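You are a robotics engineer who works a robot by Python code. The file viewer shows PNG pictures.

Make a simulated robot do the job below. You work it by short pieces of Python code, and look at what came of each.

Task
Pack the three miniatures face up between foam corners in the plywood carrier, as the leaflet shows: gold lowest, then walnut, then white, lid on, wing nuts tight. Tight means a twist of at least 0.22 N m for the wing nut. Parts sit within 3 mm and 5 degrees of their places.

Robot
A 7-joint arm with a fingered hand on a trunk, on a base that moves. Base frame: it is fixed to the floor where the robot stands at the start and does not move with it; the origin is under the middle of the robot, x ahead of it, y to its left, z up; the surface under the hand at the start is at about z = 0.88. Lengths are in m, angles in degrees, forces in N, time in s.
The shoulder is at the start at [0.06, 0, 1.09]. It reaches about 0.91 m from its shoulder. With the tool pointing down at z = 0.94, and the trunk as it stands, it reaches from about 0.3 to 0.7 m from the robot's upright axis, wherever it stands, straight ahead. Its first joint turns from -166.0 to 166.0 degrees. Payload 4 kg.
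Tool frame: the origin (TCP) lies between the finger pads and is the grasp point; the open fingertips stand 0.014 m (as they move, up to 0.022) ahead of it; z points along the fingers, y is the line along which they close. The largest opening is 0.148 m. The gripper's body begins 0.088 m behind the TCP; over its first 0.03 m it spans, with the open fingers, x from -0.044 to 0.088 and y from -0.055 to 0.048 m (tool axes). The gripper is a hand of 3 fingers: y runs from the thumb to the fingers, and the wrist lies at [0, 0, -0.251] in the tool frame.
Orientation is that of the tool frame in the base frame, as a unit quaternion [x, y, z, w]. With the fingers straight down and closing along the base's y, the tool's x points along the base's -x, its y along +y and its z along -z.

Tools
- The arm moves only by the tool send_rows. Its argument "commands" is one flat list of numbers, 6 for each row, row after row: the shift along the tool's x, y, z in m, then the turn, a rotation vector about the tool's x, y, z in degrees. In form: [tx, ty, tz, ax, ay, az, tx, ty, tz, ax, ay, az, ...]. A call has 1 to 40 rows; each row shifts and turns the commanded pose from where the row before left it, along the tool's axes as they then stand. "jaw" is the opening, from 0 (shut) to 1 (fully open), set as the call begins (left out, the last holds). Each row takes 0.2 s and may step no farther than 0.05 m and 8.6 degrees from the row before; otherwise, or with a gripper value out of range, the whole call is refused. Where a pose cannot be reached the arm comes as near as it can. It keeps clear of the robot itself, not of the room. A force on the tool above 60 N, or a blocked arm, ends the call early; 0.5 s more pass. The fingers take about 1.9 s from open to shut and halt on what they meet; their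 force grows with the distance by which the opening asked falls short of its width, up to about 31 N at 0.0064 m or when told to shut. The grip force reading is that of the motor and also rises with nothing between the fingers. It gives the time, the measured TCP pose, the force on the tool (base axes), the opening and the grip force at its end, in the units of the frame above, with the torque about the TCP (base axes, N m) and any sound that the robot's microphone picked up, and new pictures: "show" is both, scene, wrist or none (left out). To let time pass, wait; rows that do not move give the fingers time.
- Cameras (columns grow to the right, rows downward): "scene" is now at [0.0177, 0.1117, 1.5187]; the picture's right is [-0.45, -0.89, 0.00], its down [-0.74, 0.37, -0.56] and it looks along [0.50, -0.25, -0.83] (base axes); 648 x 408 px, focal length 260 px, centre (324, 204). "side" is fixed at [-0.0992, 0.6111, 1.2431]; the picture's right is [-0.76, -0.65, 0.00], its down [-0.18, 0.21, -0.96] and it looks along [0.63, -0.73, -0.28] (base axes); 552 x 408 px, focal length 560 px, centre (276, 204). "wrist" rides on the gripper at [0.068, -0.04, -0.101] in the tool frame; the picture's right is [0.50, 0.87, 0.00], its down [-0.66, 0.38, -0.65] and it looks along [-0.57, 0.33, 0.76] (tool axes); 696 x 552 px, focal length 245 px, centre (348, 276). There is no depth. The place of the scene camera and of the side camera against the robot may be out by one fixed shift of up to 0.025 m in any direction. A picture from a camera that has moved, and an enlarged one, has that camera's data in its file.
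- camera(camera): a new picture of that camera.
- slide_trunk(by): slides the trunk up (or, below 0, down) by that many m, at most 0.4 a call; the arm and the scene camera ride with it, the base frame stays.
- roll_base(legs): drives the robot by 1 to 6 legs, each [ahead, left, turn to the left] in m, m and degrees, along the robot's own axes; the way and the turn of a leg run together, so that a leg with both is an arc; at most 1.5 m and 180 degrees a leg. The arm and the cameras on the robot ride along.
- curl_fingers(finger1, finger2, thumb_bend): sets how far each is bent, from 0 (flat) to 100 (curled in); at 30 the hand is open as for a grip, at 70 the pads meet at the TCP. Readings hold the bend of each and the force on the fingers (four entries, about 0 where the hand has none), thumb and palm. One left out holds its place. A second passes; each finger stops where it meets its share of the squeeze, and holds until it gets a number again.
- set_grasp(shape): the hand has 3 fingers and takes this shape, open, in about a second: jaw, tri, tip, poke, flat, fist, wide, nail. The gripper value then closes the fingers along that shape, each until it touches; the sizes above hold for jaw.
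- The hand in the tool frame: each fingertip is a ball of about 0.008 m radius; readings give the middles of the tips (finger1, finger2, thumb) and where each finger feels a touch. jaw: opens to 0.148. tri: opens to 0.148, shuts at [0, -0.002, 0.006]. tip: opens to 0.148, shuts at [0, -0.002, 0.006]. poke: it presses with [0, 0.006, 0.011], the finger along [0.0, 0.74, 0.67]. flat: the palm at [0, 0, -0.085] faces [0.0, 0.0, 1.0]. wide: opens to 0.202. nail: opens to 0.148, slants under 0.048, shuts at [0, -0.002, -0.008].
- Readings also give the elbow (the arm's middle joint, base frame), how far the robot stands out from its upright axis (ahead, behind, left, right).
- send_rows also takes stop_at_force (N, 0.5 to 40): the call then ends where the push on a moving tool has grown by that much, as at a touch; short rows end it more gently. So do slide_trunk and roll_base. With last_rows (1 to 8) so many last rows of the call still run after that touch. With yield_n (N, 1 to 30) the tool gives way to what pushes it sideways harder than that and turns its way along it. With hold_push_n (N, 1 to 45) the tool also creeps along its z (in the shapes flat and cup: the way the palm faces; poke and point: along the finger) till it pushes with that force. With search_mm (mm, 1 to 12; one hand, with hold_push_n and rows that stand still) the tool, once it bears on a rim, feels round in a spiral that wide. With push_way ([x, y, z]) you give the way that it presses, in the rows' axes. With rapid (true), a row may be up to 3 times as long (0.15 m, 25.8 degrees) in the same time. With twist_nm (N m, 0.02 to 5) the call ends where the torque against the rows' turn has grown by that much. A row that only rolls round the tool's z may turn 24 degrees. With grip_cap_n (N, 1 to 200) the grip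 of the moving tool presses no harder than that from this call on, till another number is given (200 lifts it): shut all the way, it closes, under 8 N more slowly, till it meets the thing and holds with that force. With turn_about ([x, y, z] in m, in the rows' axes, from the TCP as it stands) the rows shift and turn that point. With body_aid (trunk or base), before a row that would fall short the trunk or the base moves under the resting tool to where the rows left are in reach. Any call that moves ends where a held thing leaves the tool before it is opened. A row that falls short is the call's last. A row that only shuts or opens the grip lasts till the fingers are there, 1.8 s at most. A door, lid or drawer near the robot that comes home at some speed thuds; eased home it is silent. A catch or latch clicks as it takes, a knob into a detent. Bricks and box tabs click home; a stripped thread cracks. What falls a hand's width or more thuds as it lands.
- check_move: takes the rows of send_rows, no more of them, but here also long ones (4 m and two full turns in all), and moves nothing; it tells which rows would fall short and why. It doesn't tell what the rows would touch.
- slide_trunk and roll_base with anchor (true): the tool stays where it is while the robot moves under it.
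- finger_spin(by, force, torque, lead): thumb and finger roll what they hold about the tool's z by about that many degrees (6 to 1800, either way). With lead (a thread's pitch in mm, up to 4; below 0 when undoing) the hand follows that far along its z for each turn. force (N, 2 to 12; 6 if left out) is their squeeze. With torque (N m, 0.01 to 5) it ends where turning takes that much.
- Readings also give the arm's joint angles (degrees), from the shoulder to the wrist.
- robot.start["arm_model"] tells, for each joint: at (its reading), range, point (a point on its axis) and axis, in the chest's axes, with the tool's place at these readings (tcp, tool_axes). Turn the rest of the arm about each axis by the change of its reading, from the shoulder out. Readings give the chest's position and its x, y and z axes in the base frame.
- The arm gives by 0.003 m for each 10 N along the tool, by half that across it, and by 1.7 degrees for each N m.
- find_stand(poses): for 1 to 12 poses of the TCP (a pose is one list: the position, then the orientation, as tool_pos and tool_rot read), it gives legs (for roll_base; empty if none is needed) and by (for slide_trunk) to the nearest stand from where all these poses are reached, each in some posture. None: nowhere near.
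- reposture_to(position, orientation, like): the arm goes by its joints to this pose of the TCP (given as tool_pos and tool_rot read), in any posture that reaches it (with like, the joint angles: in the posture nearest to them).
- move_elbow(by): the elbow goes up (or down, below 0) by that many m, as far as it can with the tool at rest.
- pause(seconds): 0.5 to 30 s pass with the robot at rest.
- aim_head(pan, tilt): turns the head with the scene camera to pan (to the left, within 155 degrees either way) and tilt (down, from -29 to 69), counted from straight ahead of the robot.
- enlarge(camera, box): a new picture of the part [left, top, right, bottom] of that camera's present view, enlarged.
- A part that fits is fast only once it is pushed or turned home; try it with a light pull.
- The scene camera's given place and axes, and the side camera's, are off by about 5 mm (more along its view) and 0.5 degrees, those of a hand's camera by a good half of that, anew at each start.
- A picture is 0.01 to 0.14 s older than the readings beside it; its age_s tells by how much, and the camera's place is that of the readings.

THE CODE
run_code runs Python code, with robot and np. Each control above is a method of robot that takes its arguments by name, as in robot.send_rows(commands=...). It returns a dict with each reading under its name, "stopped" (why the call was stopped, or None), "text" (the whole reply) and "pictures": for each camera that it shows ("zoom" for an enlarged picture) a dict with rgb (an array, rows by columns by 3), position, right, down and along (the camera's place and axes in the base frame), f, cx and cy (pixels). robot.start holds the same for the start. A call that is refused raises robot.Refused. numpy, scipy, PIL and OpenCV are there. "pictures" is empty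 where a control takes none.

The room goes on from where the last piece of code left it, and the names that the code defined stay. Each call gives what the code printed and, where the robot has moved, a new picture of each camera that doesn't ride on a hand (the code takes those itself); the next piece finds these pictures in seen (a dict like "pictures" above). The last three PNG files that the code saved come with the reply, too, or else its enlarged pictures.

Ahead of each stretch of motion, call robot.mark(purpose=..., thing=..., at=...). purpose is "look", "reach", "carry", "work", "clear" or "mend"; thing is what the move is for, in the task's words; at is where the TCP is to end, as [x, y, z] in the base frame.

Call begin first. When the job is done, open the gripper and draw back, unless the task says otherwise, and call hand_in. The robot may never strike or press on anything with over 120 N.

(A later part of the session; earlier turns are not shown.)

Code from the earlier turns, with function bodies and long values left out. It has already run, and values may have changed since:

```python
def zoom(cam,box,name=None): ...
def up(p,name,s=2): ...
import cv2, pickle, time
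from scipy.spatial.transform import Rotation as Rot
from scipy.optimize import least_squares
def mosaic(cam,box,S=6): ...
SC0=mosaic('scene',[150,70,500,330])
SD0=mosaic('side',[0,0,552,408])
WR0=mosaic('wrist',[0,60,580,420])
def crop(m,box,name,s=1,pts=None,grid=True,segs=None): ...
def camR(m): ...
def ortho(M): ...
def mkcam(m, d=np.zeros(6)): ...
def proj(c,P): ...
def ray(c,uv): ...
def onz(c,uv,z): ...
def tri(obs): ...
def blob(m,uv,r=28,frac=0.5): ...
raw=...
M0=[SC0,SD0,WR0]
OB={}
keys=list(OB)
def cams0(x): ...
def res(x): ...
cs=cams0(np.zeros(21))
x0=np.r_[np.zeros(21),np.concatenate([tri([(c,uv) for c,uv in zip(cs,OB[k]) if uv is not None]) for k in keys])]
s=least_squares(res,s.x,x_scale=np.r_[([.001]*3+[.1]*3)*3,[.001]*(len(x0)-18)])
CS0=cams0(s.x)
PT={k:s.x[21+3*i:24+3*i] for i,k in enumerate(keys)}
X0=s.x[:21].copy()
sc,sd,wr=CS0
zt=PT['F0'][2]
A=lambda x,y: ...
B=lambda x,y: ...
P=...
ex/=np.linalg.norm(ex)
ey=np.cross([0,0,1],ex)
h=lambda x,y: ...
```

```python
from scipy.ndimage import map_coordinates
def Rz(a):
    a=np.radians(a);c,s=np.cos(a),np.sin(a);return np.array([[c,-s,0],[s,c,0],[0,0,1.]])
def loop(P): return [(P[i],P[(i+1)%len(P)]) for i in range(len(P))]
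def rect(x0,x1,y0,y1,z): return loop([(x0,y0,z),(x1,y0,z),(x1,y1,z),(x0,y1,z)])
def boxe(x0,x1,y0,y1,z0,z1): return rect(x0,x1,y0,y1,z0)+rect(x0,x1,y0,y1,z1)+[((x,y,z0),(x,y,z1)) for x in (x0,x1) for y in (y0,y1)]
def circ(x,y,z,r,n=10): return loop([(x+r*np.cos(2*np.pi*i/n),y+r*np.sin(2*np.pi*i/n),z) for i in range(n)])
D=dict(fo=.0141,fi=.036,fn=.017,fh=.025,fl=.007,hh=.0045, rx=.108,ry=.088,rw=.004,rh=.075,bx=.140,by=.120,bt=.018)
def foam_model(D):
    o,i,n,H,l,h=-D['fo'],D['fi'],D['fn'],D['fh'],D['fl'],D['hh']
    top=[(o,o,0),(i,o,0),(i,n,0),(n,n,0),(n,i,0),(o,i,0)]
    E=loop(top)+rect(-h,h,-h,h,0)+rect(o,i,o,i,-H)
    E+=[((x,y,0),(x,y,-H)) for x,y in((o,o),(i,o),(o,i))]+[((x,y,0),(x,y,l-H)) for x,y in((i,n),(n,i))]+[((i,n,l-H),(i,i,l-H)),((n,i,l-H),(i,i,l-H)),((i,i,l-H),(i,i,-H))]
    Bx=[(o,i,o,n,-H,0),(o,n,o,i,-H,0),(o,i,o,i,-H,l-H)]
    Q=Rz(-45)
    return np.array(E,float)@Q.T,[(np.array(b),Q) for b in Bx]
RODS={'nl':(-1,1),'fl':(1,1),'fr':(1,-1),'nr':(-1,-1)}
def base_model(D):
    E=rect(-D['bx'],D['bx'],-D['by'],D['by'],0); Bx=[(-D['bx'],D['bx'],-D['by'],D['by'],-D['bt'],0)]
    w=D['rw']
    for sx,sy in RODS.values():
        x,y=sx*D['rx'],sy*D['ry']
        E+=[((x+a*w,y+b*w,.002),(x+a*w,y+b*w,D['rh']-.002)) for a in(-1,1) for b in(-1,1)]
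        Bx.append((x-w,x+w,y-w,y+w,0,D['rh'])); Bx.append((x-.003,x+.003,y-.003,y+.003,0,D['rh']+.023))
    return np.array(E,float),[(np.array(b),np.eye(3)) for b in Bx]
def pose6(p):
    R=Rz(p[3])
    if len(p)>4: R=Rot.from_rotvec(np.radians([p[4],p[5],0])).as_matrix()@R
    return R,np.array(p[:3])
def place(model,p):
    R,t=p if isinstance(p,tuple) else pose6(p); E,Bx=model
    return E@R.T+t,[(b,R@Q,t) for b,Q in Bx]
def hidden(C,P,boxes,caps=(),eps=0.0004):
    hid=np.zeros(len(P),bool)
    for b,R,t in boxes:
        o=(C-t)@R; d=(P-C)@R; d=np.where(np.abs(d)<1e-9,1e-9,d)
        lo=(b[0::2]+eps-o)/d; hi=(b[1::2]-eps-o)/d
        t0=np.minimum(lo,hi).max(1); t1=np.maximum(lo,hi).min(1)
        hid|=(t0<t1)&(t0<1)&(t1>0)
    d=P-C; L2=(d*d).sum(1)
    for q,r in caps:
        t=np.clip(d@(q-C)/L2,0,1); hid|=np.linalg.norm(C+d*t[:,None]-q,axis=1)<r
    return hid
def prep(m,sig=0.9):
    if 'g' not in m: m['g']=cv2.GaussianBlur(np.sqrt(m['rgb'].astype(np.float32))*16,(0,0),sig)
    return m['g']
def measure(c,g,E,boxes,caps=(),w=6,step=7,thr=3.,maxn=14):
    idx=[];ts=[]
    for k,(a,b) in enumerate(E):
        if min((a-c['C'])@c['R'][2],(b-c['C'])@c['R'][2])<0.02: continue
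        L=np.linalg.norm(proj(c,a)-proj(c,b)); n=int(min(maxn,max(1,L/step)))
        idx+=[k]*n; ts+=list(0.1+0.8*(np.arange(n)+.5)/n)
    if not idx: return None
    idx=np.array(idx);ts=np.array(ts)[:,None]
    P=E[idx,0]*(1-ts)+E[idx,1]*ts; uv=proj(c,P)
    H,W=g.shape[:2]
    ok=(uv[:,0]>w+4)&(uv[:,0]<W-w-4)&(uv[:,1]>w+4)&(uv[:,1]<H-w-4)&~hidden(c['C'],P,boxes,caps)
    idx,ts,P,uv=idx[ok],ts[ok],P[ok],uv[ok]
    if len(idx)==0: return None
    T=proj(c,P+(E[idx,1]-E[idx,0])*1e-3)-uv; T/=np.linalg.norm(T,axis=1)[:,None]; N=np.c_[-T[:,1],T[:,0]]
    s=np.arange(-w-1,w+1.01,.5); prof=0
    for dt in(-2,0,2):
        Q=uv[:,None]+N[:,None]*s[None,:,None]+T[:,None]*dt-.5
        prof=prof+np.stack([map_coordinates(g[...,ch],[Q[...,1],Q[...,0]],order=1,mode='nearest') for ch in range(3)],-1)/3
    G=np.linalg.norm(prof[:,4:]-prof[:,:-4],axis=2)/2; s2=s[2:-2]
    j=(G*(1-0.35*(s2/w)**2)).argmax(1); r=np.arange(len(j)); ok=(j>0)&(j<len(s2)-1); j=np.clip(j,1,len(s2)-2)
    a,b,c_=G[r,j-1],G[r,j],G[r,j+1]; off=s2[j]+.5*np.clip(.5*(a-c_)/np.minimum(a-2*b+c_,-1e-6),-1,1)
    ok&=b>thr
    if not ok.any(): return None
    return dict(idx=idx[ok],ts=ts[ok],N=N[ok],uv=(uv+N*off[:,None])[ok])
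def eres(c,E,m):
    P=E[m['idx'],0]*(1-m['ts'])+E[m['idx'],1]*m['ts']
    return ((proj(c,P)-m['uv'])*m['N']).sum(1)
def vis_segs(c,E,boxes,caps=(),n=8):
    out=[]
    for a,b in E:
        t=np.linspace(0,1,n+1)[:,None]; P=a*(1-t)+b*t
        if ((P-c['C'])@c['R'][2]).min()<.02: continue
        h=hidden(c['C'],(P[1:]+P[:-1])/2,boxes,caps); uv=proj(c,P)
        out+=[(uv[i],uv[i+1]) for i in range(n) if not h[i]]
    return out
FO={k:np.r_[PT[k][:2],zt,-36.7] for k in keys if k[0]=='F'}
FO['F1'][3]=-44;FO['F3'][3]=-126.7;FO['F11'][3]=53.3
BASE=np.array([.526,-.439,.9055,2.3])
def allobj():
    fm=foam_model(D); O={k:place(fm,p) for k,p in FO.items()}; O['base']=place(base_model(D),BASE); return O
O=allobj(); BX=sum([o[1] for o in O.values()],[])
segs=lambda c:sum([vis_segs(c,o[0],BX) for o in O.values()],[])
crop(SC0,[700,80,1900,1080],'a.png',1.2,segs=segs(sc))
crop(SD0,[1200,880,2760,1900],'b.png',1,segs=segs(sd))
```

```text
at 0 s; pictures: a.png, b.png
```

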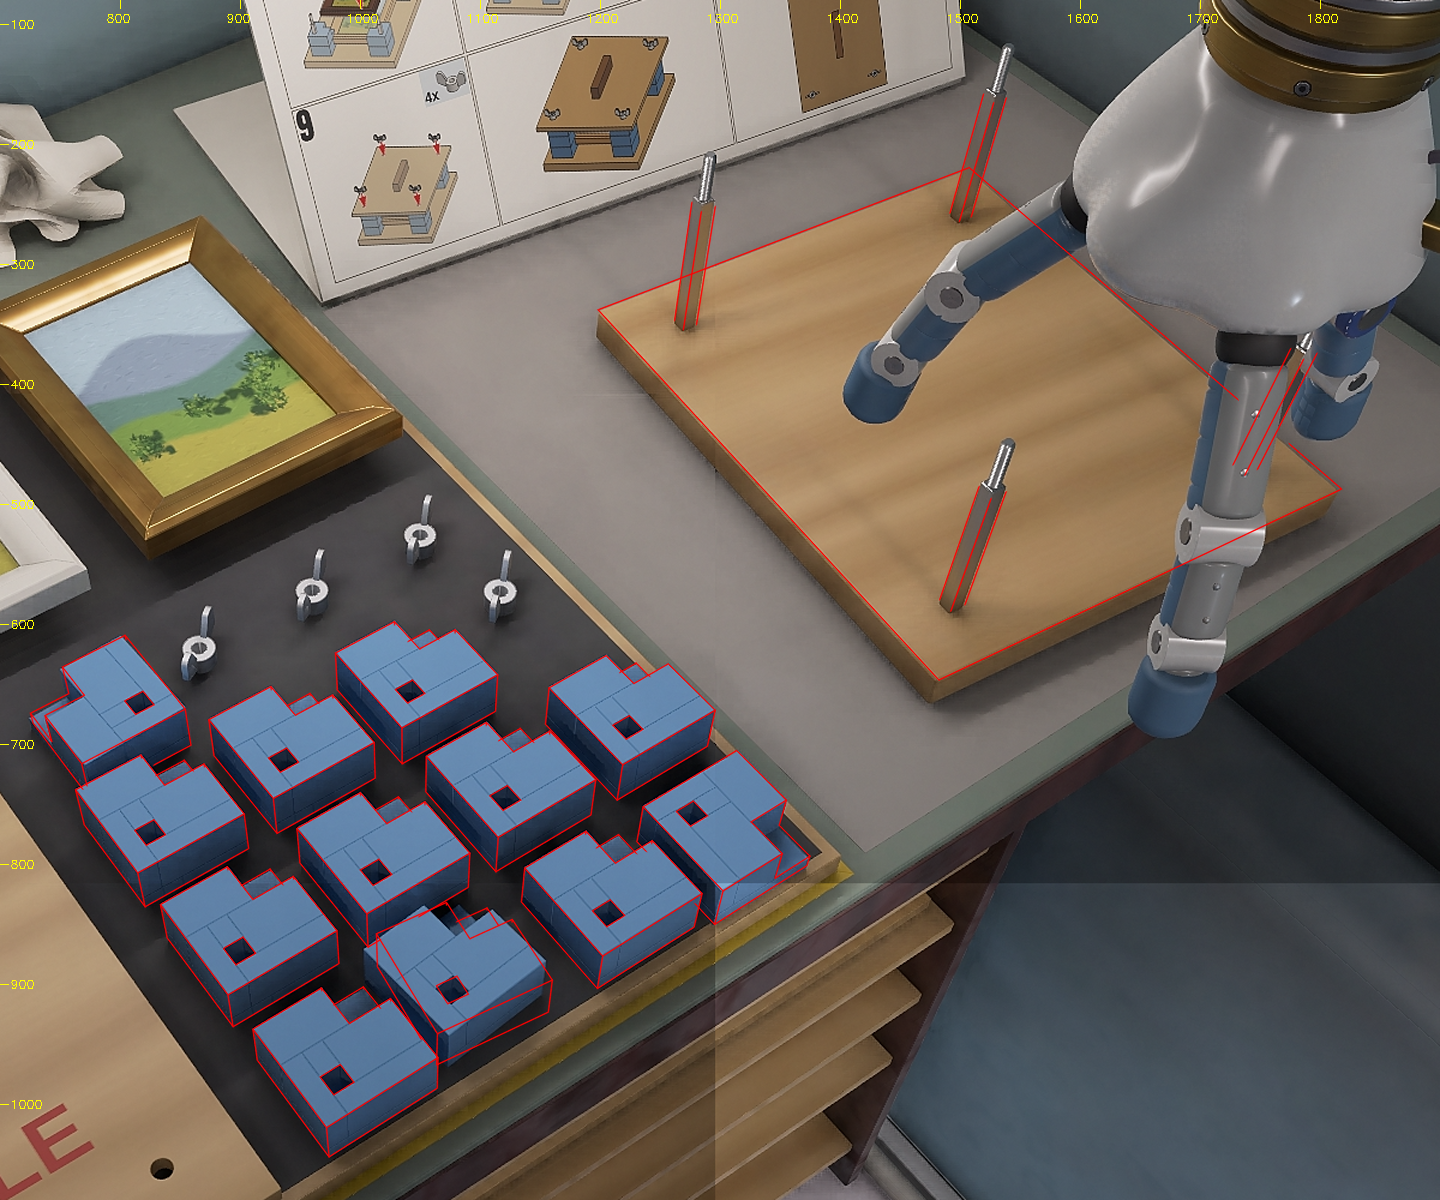

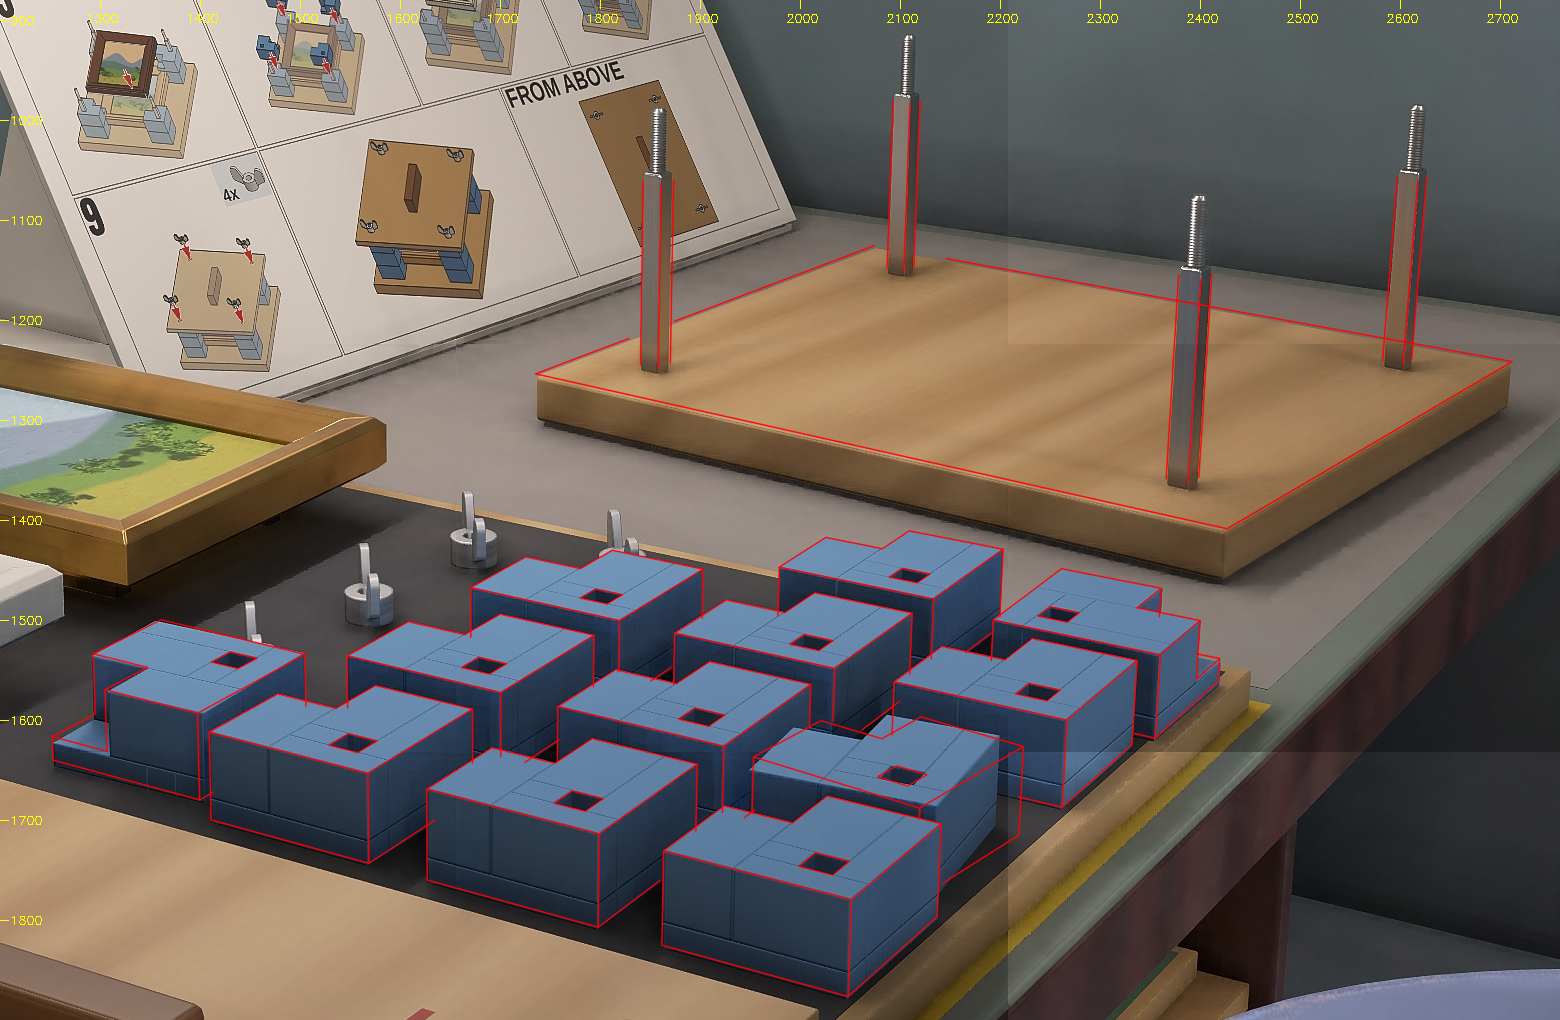

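```python
FO['F1'][3]=-29.5
A=lambda x,y:np.array([60+x/1.3,240+y/1.3]); B=lambda x,y:np.array([x*1.,1180.+y])
T2=lambda a,b:tri([(sc,A(*a)),(sd,B(*b))])
for n,a,b in [('W nl bot',(617,582),(922,482)),('W nr bot',(929,431),(1264,317)),('W nl top',(611,560),(920,432)),('W nr top',(927,409),(1263,272)),('W fl top',(431,289),(461,297)),('W fr ridge',(722,168),(822,168)),('W in fr',(708,219),(822,213)),('W nl ridge',(613,545),(918,412)),
 ('N nl bot',(189,791),(374,743)),('N nr bot',(549,617),(840,518)),('N nr top',(541,597),(839,470)),('N in fr',(341,380),(362,388)),
 ('G nl bot',(993,398),(1326,285)),('G nr bot',(1269,262),(1586,161)),('G fl top',(789,136),(891,145)),('G in fr',(1037,77),(1177,81))]:
    print(n,T2(a,b))
crop(SD0,[980,1740,1460,2040],'a.png',2.5)
crop(SD0,[1500,1340,1900,1540],'b.png',3.5)
crop(WR0,[1880,1320,2380,1680],'c.png',2.8)
```

```text
W nl bot [0.5719 0.1293 0.9147]
W nr bot [ 0.5902 -0.0088  0.9154]
W nl top [0.5722 0.1282 0.928 ]
W nr top [ 0.5901 -0.0095  0.9289]
W fl top [0.7495 0.1541 0.9293]
W fr ridge [0.7643 0.0193 0.9309]
W in fr [0.7438 0.0344 0.9242]
W nl ridge [0.5761 0.1254 0.9315]
N nl bot [0.5469 0.2965 0.9161]
N nr bot [0.5669 0.158  0.9155]
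N nr top [0.5665 0.1574 0.9285]
N in fr [0.7206 0.201  0.9234]
G nl bot [ 0.5958 -0.0395  0.9152]
G nr bot [ 0.6162 -0.1794  0.9149]
G fl top [ 0.7748 -0.0152  0.9278]
G in fr [ 0.7682 -0.1337  0.9232]
at 0 s; pictures: a.png, b.png, c.png
```

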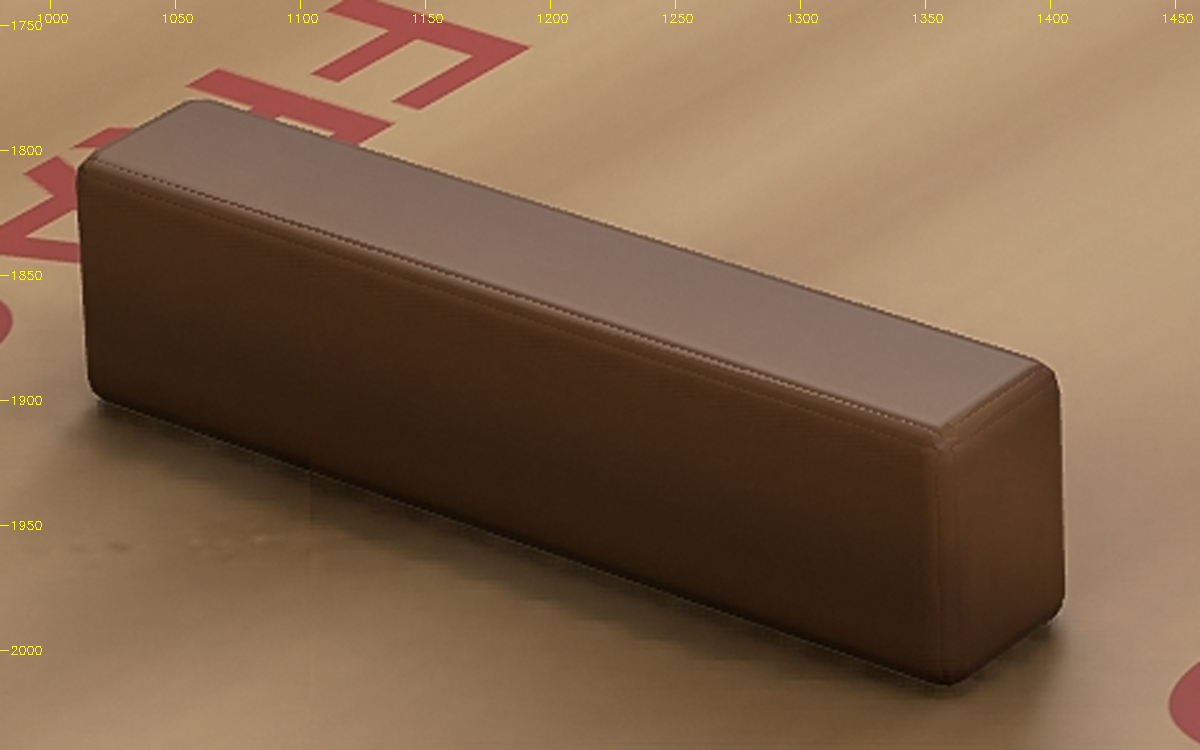

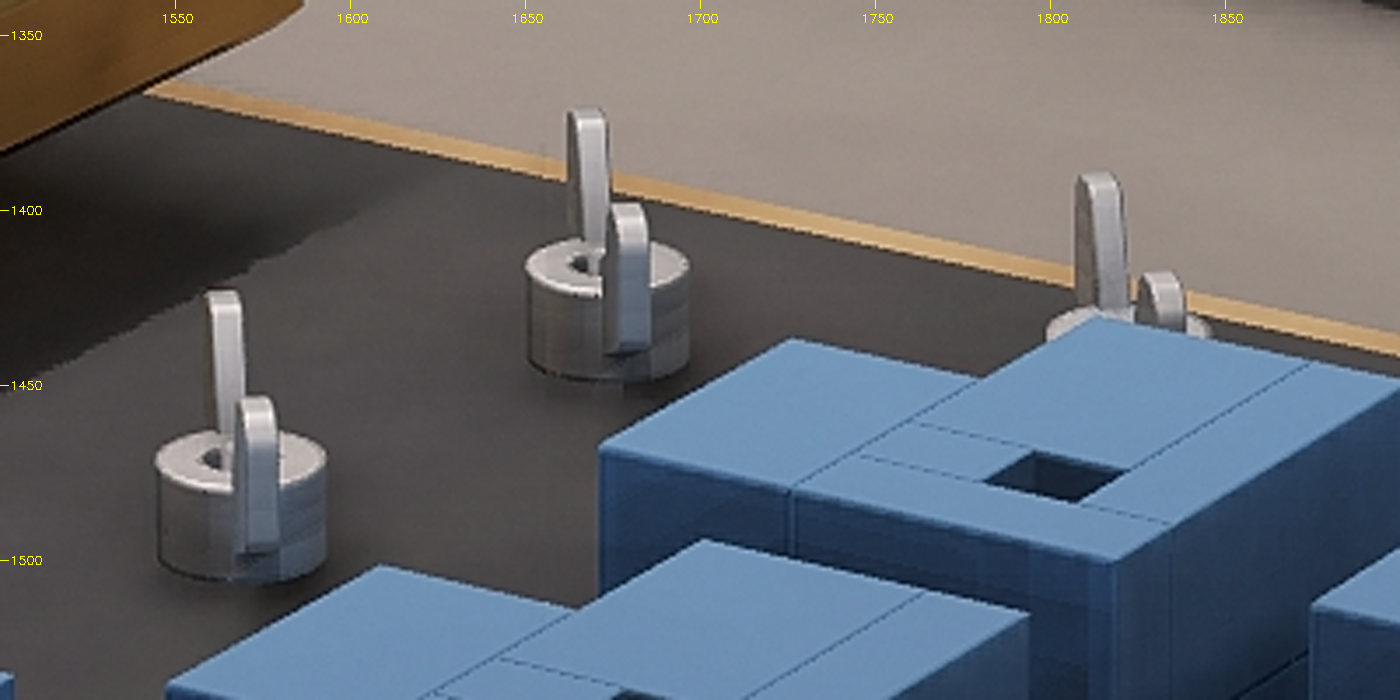

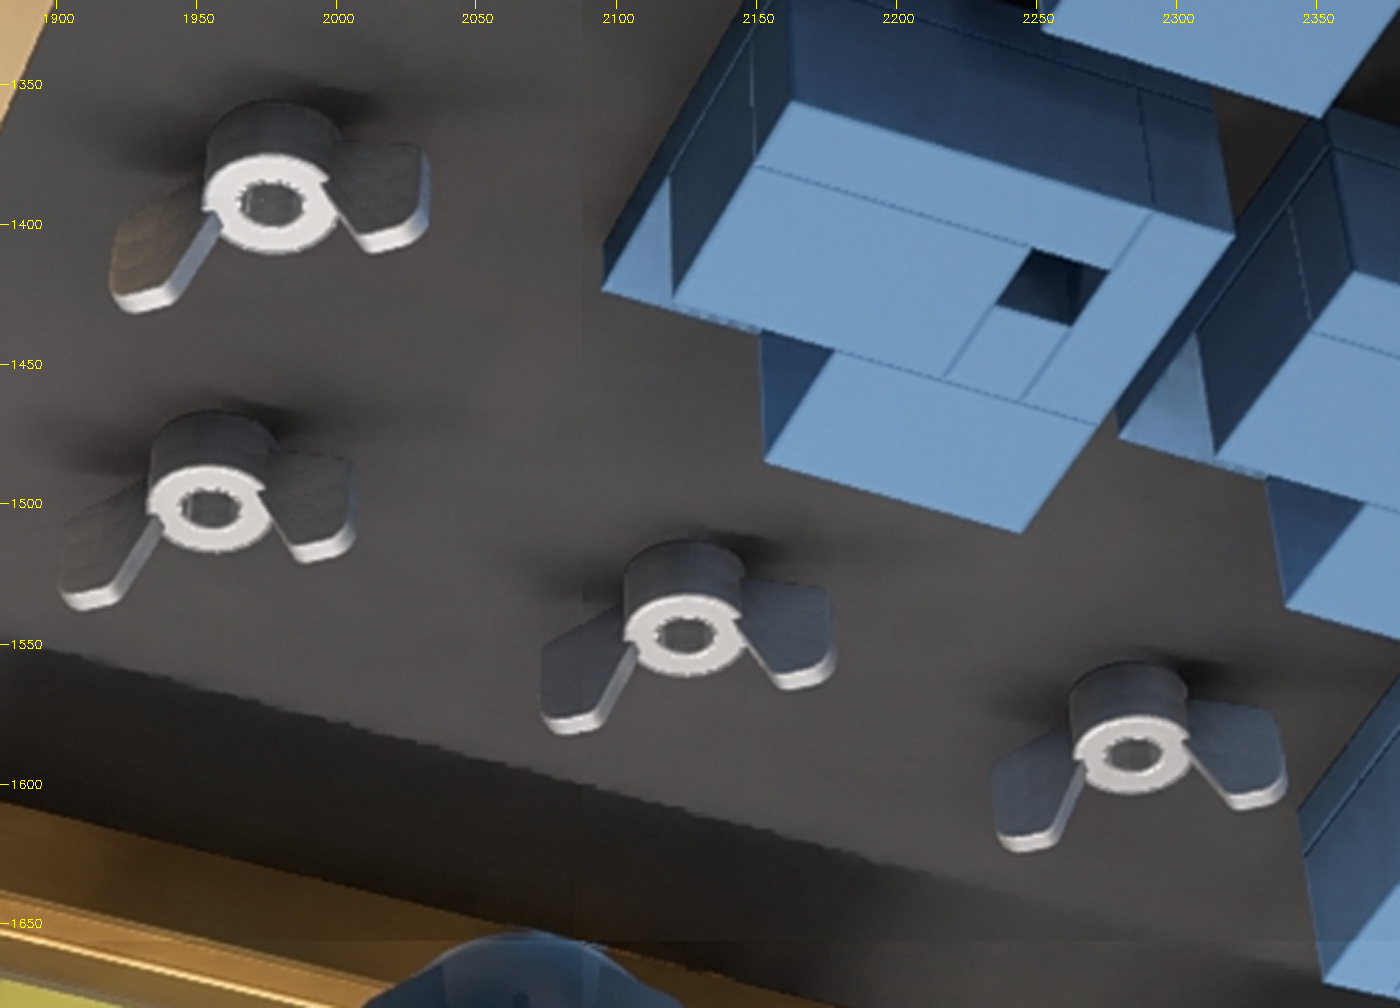

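```python
D.update(px=.090,py=.070,ph=.013,lx=.140,ly=.120,lt=.008,lr=.004,hx=.045,hy=.008,hz=.022,nr=.0075,nh=.008)
def frame_model(D):
    x,y,h=D['px'],D['py'],D['ph']
    E=rect(-x,x,-y,y,0)+[((a*x,b*y,0),(a*x,b*y,h)) for a in(-1,1) for b in(-1,1)]+rect(-x,x,-y,y,h)
    return np.array(E,float),[(np.array((-x,x,-y,y,0,h)),np.eye(3)),(np.array((-x+.004,x-.004,-y+.004,y-.004,0,h+.0035)),np.eye(3))]
def lid_model(D):
    x,y=D['lx'],D['ly']; E=rect(-x,x,-y,y,0)
    for sx,sy in RODS.values(): E+=circ(sx*D['rx'],sy*D['ry'],0,D['lr']*1.035,10)
    return np.array(E,float),[(np.array((-x,x,-y,y,-D['lt'],0)),np.eye(3)),(np.array((-D['hx'],D['hx'],-D['hy'],D['hy'],0,D['hz'])),np.eye(3))]
def nut_model(D):
    E=circ(0,0,0,D['nr']*1.02,12)
    return np.array(E,float),[(np.array((.006,.019,-.003,.003,-.006,.011)),np.eye(3)),(np.array((-.019,-.006,-.003,.003,-.006,.011)),np.eye(3))]
def fc(nl,yaw): return np.r_[np.array(nl)+Rz(yaw)[:2,:2]@[.09,-.07],.915,yaw]
OBJ={k:v.copy() for k,v in FO.items()}
OBJ['base']=BASE.copy();OBJ['white']=fc((.572,.1288),7.9);OBJ['walnut']=fc((.547,.2965),8.1);OBJ['gold']=fc((.596,-.0395),8.1)
OBJ['lid']=np.r_[np.mean([PT['L%d'%i] for i in range(4)],0),8.1]
for i in range(4): OBJ['N%d'%i]=np.r_[PT['N%d'%i],-45.]
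def model_of(k,D):
    return {'F':foam_model,'b':base_model,'w':frame_model,'g':frame_model,'l':lid_model,'N':nut_model}[k[0]](D)
# hand occluder spheres (tool frame)
def hand_caps(pos,R,tips):
    caps=[((0,0,-.115),.05),((0,0,-.16),.04),((0,0,-.21),.035),((0,0,-.26),.05),((.075,-.045,-.11),.001)]
    for t in tips:
        t=np.array(t); u=t[:2]/np.linalg.norm(t[:2]); rho=np.linalg.norm(t[:2])
        b=np.r_[u*.04,-.088]; 
        L=np.linalg.norm(t-b); bulge=np.sqrt(max(.055**2-(L/2)**2,0))*.8
        mid=(t+b)/2+np.r_[u,0]*bulge
        for s in np.linspace(0,1,8): caps+=[(b*(1-s)+mid*s,.0135),(mid*(1-s)+t*s,.0135)]
    return [(pos+R@np.array(c),r) for c,r in caps]
R0=Rot.from_quat([0,1,0,0]).as_matrix()
caps0=hand_caps(np.array([.294,-.264,1.124]),R0,robot.start['fingertips'])
dk=['fo','fi','fn','fh','hh','rx','ry','rw','bx','by','px','py','ph','lx','ly','lr','nr']
ok_=list(OBJ); 
def unpack(x):
    cs=cams0(x[:21]); DD=dict(D); DD.update(zip(dk,x[21:21+len(dk)])); y=x[21+len(dk):].reshape(-1,4)
    return cs,DD,dict(zip(ok_,y))
x=np.r_[X0,[D[k] for k in dk],np.concatenate([OBJ[k] for k in ok_])]
xs=np.r_[([.001]*3+[.1]*3)*3,[.001]*3,[.001]*len(dk),[.001,.001,.001,.5]*len(ok_)]
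GS=[prep(m) for m in M0]
for w in (7,4,3):
    cs,DD,OO=unpack(x); PL={k:place(model_of(k,DD),OO[k]) for k in ok_}; BX=sum([o[1] for o in PL.values()],[])
    MS=[(i,k,measure(cs[i],GS[i],PL[k][0],BX,caps0,w=w)) for i in range(3) for k in ok_]; MS=[m for m in MS if m[2] is not None]
    def res2(x):
        cs,DD,OO=unpack(x); mm={}; EE={}
        for k in ok_:
            if k[0] not in mm: mm[k[0]]=model_of(k,DD)[0]
            R,t=pose6(OO[k]); EE[k]=mm[k[0]]@R.T+t
        r=np.concatenate([eres(cs[i],EE[k],m) for i,k,m in MS])/0.7
        r=np.sign(r)*np.sqrt(np.log1p(r*r))*.6
        zF=np.array([OO[k][2] for k in ok_ if k[0]=='F']); zN=np.array([OO[k][2] for k in ok_ if k[0]=='N'])
        return np.r_[r,(zF-zF.mean())/1e-4,(zN-zN.mean())/1e-4,x[:18]/np.r_[[.004]*3,[.4]*3,[.004]*3,[.4]*3,[.002]*3,[.25]*3],x[18:21]/.012,[(OO[k][3]+45)/.1 for k in ok_ if k[0]=='N'],(DD['rx']-.108)/.0001,(DD['ry']-.088)/.0001]
    s=least_squares(res2,x,x_scale=xs,max_nfev=12); x=s.x; print(w,len(s.fun),np.sqrt(np.mean(s.fun**2)))
cs,DD,OO=unpack(x); print(x[:18].reshape(3,6),x[18:21]); print({k:round(DD[k]*1e3,2) for k in dk})
for k in ok_: print(k,OO[k])
XA=x.copy(); CS0=cs
PL={k:place(model_of(k,DD),OO[k]) for k in ok_}; BX=sum([o[1] for o in PL.values()],[])
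segs=lambda c:sum([vis_segs(c,o[0],BX,caps0) for o in PL.values()],[])
crop(SC0,[60,80,1900,1440],'a.png',.9,segs=segs(cs[0]))
crop(WR0,[0,100,3100,2100],'b.png',.55,segs=segs(cs[2]))
```

```text
7 5833 0.3682084591955601
4 5831 0.32674008054601705
3 5794 0.30186197936432274
[[-0.001   0.0027  0.0019  0.3869 -0.1599 -0.096 ]
 [ 0.0011 -0.0022  0.0008  0.0203 -0.0624 -0.0897]
 [ 0.0001 -0.0002 -0.0006 -0.1871  0.0488  0.1954]] [0.0006 0.0054 0.0243]
{'fo': np.float64(14.01), 'fi': np.float64(36.01), 'fn': np.float64(17.02), 'fh': np.float64(25.76), 'hh': np.float64(4.52), 'rx': np.float64(108.03), 'ry': np.float64(88.0), 'rw': np.float64(3.71), 'bx': np.float64(139.39), 'by': np.float64(119.5), 'px': np.float64(90.17), 'py': np.float64(70.01), 'ph': np.float64(13.47), 'lx': np.float64(139.89), 'ly': np.float64(119.8), 'lr': np.float64(4.3), 'nr': np.float64(7.48)}
F0 [  0.3154  -0.0009   0.9234 -37.065 ]
F1 [  0.33    -0.0567   0.9234 -31.2401]
F2 [  0.3332  -0.1274   0.9234 -37.0638]
F3 [   0.3594   -0.1819    0.9234 -127.5794]
F4 [  0.3827   0.0086   0.9234 -36.9582]
F5 [  0.3916  -0.0546   0.9234 -37.2079]
F6 [  0.4005  -0.1179   0.9234 -37.1458]
F7 [  0.4094  -0.1812   0.9234 -37.0873]
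F8 [  0.4501   0.0181   0.9234 -37.1072]
F9 [  0.4589  -0.0452   0.9234 -37.0439]
F10 [  0.4679  -0.1084   0.9234 -37.2352]
F11 [ 0.5142 -0.0035  0.9234 55.96  ]
base [ 0.5256 -0.4389  0.9048  2.2325]
white [0.6699 0.0715 0.9153 7.9405]
walnut [0.6466 0.238  0.9154 8.1048]
gold [ 0.6936 -0.0969  0.9153  8.0493]
lid [0.4144 0.1715 0.9062 8.0337]
N0 [  0.5443  -0.0423   0.9063 -45.    ]
N1 [  0.5527  -0.1015   0.9063 -45.    ]
N2 [  0.5611  -0.1609   0.9063 -45.    ]
N3 [  0.5136  -0.1775   0.9063 -45.    ]
at 0 s; pictures: a.png, b.png
```

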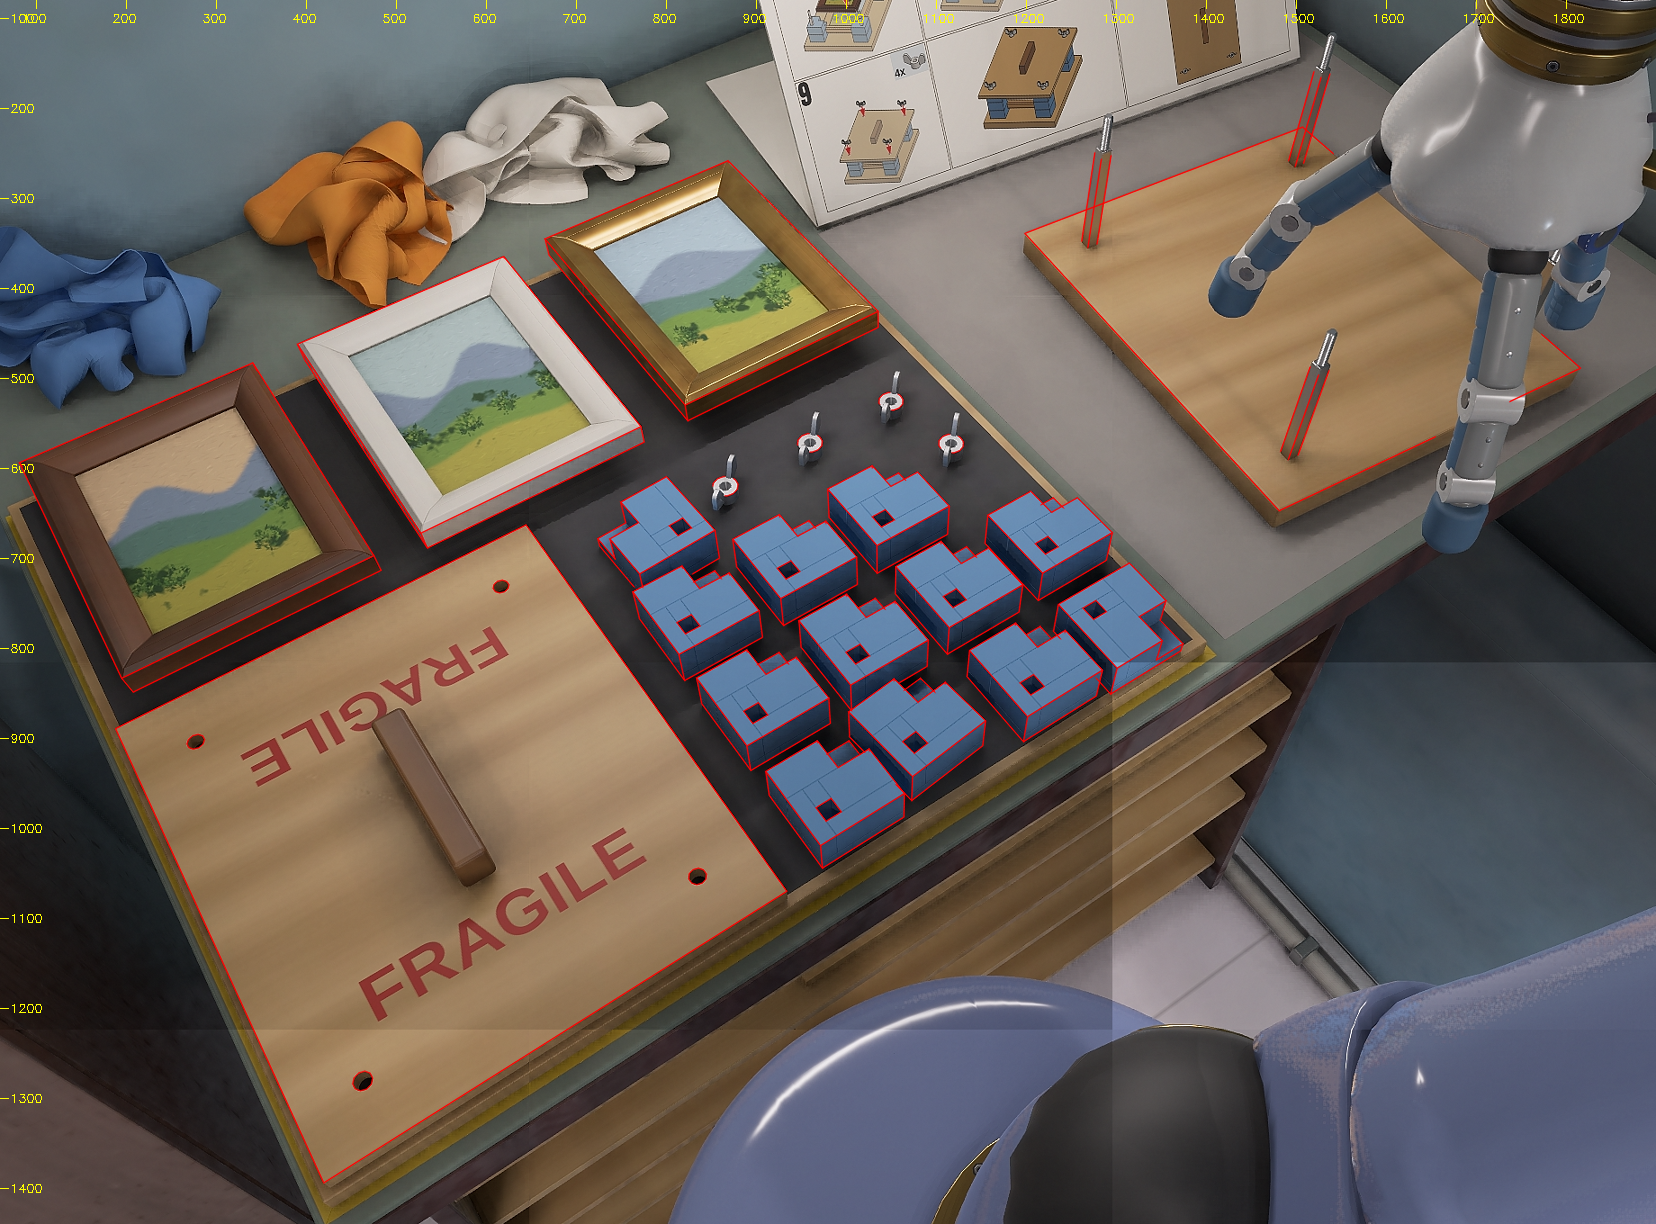

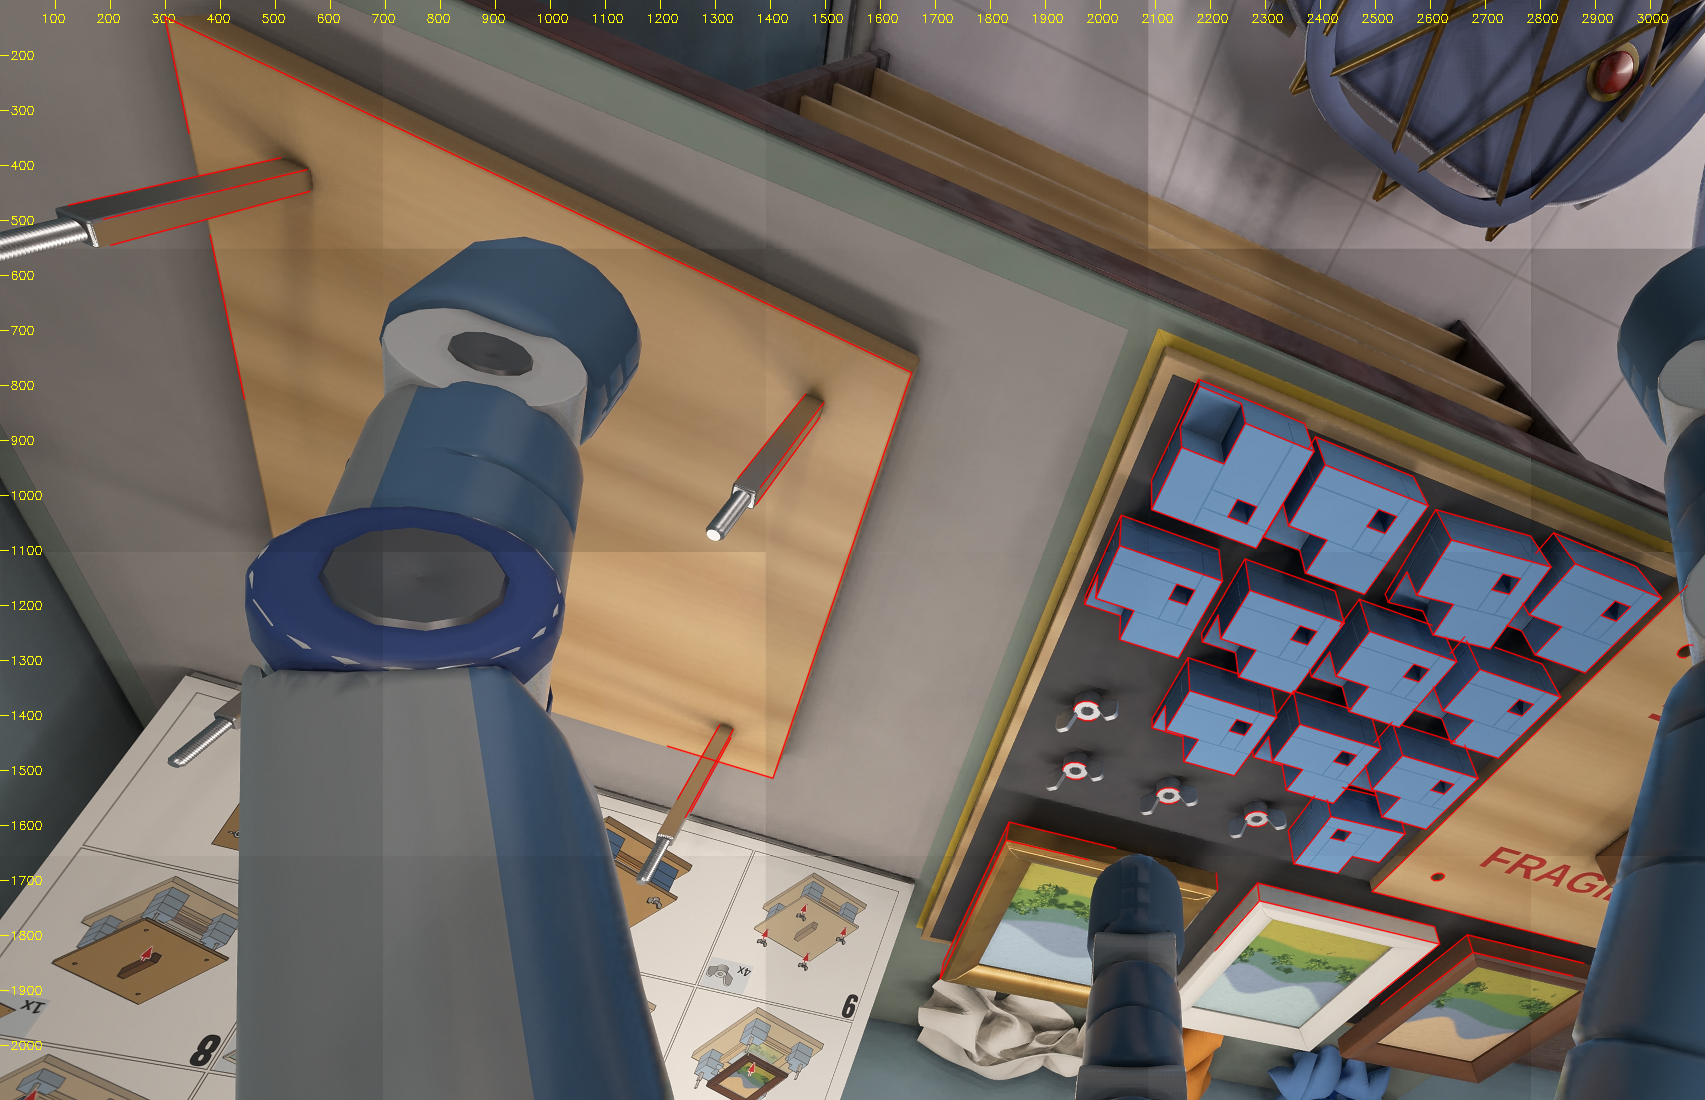

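```python
D=dict(DD); D.update(fo=.014,fi=.036,fn=.017,fh=.026,hh=.0045,rx=.108,ry=.088,px=.09,py=.07); D={k:float(v) for k,v in D.items()}
OBJ={k:v.copy() for k,v in OO.items()}
sc,sd,wr=CS0
print('table corners',onz(sc,h(213,733),.886),tri([(sc,h(1005,222)),(sd,h(1449,608))]))
print('cab feet',onz(sc,h(355,782),0),onz(sc,h(703,533),0),onz(wr,h(805,100),0),onz(wr,h(1328,343),0), tri([(sc,h(703,533)),(wr,h(805,100))]))
print('wall pipe',onz(sc,h(760,572),0.03),onz(sc,h(960,795),0.03))
print('leaflet',tri([(sc,h(485,165)),(wr,h(832,851))]),tri([(sc,h(752,70)),(sd,h(998,551)),(wr,h(172,664))]))
lf=robot.start['pictures']['scene']; c1=mkcam(lf,XA[:6]+np.r_[XA[18:21],0,0,0])
print('leaflet top',tri([(c1,(288,33)),(sd,h(522,286))]),tri([(c1,(393,8)),(sd,h(871,252))]))
for z in (.1,.2,.3): print('base front',z,[onz(wr,h(*q),z)[:2] for q in((1400,235),(1300,240),(1200,150),(1540,190))])
print('shoulder disc', [onz(sc,h(*q),.85)[:2] for q in ((560,583),(450,650),(390,780))], [onz(sd,h(*q),.85)[:2] for q in ((1340,925),(1150,965),(1078,1130))])
def Rtool(phi): return Rz(phi)@R0
def quat(phi): return list(Rot.from_matrix(Rtool(phi)).as_quat())
def rodxy(n,B=None):
    B=OBJ['base'] if B is None else B
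    return B[:2]+Rz(B[3])[:2,:2]@(np.array(RODS[n])*[.108,.088])
for n in RODS: print(n,rodxy(n))
poses=[[*rodxy(n),z,*quat(0)] for n in ('fr','fl') for z in (1.05,.93)]+[[.32,0,.93,*quat(0)],[.35,-.19,.93,*quat(0)],[.52,0,.93,*quat(0)],[.69,-.097,.93,*quat(0)]]
print(robot.find_stand(poses=poses)['text'])
print(robot.find_stand(poses=poses+[[.67,.0715,.93,*quat(0)]])['text'])
print(robot.find_stand(poses=poses+[[.67,.0715,.93,*quat(0)],[.6466,.238,.93,*quat(0)]])['text'])
```

```text
table corners [0.2381 0.2798 0.886 ] [ 0.377  -0.7149  0.885 ]
cab feet [0.3384 0.2893 0.    ] [ 0.4584 -0.5414  0.    ] [ 0.4619 -0.5416  0.    ] [0.3434 0.2923 0.    ] [ 0.4615 -0.5433 -0.0056]
wall pipe [ 0.3259 -0.5834  0.03  ] [-0.1649 -0.6484  0.03  ]
leaflet [ 0.7449 -0.1989  0.8901] [ 0.7572 -0.6188  0.89  ]
leaflet top [ 0.8977 -0.1971  1.1499] [ 0.9043 -0.6138  1.1506]
base front 0.1 [array([0.1793, 0.2253]), array([0.2521, 0.112 ]), array([ 0.2392, -0.0698]), array([0.0499, 0.3433])]
base front 0.2 [array([0.1834, 0.1782]), array([0.2498, 0.075 ]), array([ 0.238 , -0.0906]), array([0.0656, 0.2857])]
base front 0.3 [array([0.1876, 0.1311]), array([0.2475, 0.038 ]), array([ 0.2369, -0.1115]), array([0.0812, 0.2281])]
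shoulder disc [array([ 0.2338, -0.0311]), array([0.2236, 0.0847]), array([0.1503, 0.1703])] [array([ 0.2297, -0.1912]), array([ 0.2848, -0.0852]), array([0.233 , 0.0643])]
nl [ 0.4143 -0.3552]
fl [ 0.6301 -0.3468]
fr [ 0.637  -0.5226]
nr [ 0.4211 -0.531 ]
legs: [[0.15, -0.3, 0.0]]
by: -0.1
legs: [[0.15, -0.3, 0.0]]
by: -0.1
legs: None
by: None
at 0 s; pictures: scene, side
```

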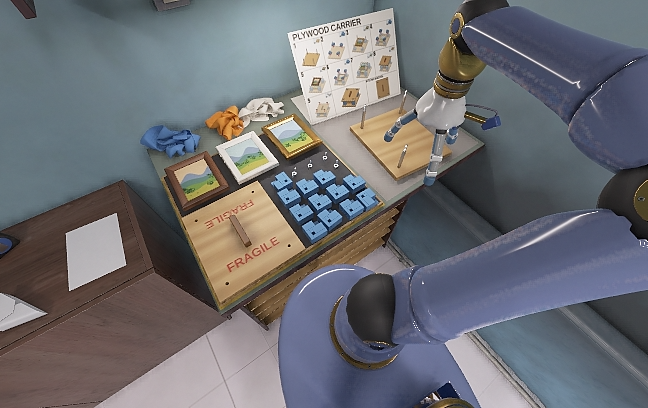

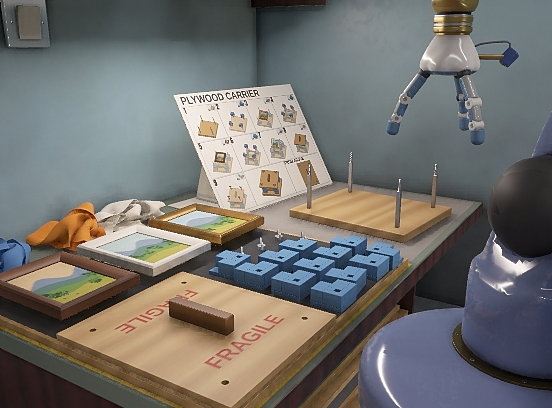

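```python
p=zoom('scene',[360,170,648,408]);up(p,'a.png')
AM=robot.start['arm_model']; qa=np.array(AM['at']); AP=np.array(AM['point']); AX=np.array(AM['axis']); AX/=np.linalg.norm(AX,axis=1)[:,None]; RNG=np.array(AM['range'])
TA=ortho(np.array(AM['tool_axes']).T); TP=np.array(AM['tcp'])
def fk(q,full=False):
    R=np.eye(3);t=np.zeros(3);pts=[]
    for i in range(7):
        pts.append(R@AP[i]+t)
        Ri=Rot.from_rotvec(AX[i]*np.radians(q[i]-qa[i])).as_matrix()
        t=R@(AP[i]-Ri@AP[i])+t;R=R@Ri
    return (R@TP+t,R@TA,pts) if full else (R@TP+t,R@TA)
def ik(p,R,q0,chest):
    def f(q):
        a,b=fk(q); return np.r_[(a+chest-p)*1000,np.degrees(Rot.from_matrix(b@R.T).as_rotvec())*3,(q-q0)*.01]
    s=least_squares(f,np.clip(q0,RNG[:,0]+.1,RNG[:,1]-.1),bounds=(RNG[:,0],RNG[:,1]),max_nfev=60)
    return s.x,np.linalg.norm(s.fun[:6])
for q4 in (2,10,20,30,45,140,147):
    q=qa.copy();q[3]=q4; pts=fk(q,True)[2]; print(q4,np.linalg.norm(pts[5]-pts[1]))
tg={'fr':[*rodxy('fr'),1.045],'frlow':[*rodxy('fr'),.93],'fl':[*rodxy('fl'),1.045],'gold':[.70,-.097,.96],'white':[.677,.0715,.96],'walnut':[.654,.238,.96],'F3':[.355,-.187,.925],'F2':[.338,-.131,.925],'nl':[*rodxy('nl'),.93],'lid':[.414,.1715,.93]}
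for st in ((.04,-.2,0),(.04,-.23,0),(.05,-.25,0),(.04,-.23,.05),(.01,0,0)):
    sh=np.array([st[0]+.06,st[1],1.09+st[2]])
    print(st,{k:round(float(np.linalg.norm(np.array(v)+[0,0,.251]-sh)),3) for k,v in tg.items()})
```

```text
2 0.6612045026785494
10 0.6638871297430993
20 0.6626937789980991
30 0.6564588958278185
45 0.637768044082564
140 0.2946590869801056
147 0.2578207910588906
(0.04, -0.2, 0) {'fr': 0.659, 'frlow': 0.633, 'fl': 0.587, 'gold': 0.621, 'white': 0.649, 'walnut': 0.717, 'F3': 0.269, 'F2': 0.262, 'nl': 0.362, 'lid': 0.495}
(0.04, -0.23, 0) {'fr': 0.645, 'frlow': 0.618, 'fl': 0.581, 'gold': 0.626, 'white': 0.662, 'walnut': 0.735, 'F3': 0.273, 'F2': 0.272, 'nl': 0.35, 'lid': 0.518}
(0.05, -0.25, 0) {'fr': 0.628, 'frlow': 0.6, 'fl': 0.568, 'gold': 0.621, 'white': 0.663, 'walnut': 0.741, 'F3': 0.267, 'F2': 0.271, 'nl': 0.335, 'lid': 0.528}
(0.04, -0.23, 0.05) {'fr': 0.631, 'frlow': 0.613, 'fl': 0.565, 'gold': 0.619, 'white': 0.655, 'walnut': 0.729, 'F3': 0.261, 'F2': 0.26, 'nl': 0.341, 'lid': 0.511}
(0.01, 0, 0) {'fr': 0.798, 'frlow': 0.776, 'fl': 0.69, 'gold': 0.649, 'white': 0.623, 'walnut': 0.642, 'F3': 0.352, 'F2': 0.31, 'nl': 0.503, 'lid': 0.395}
at 0 s; pictures: a.png
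```

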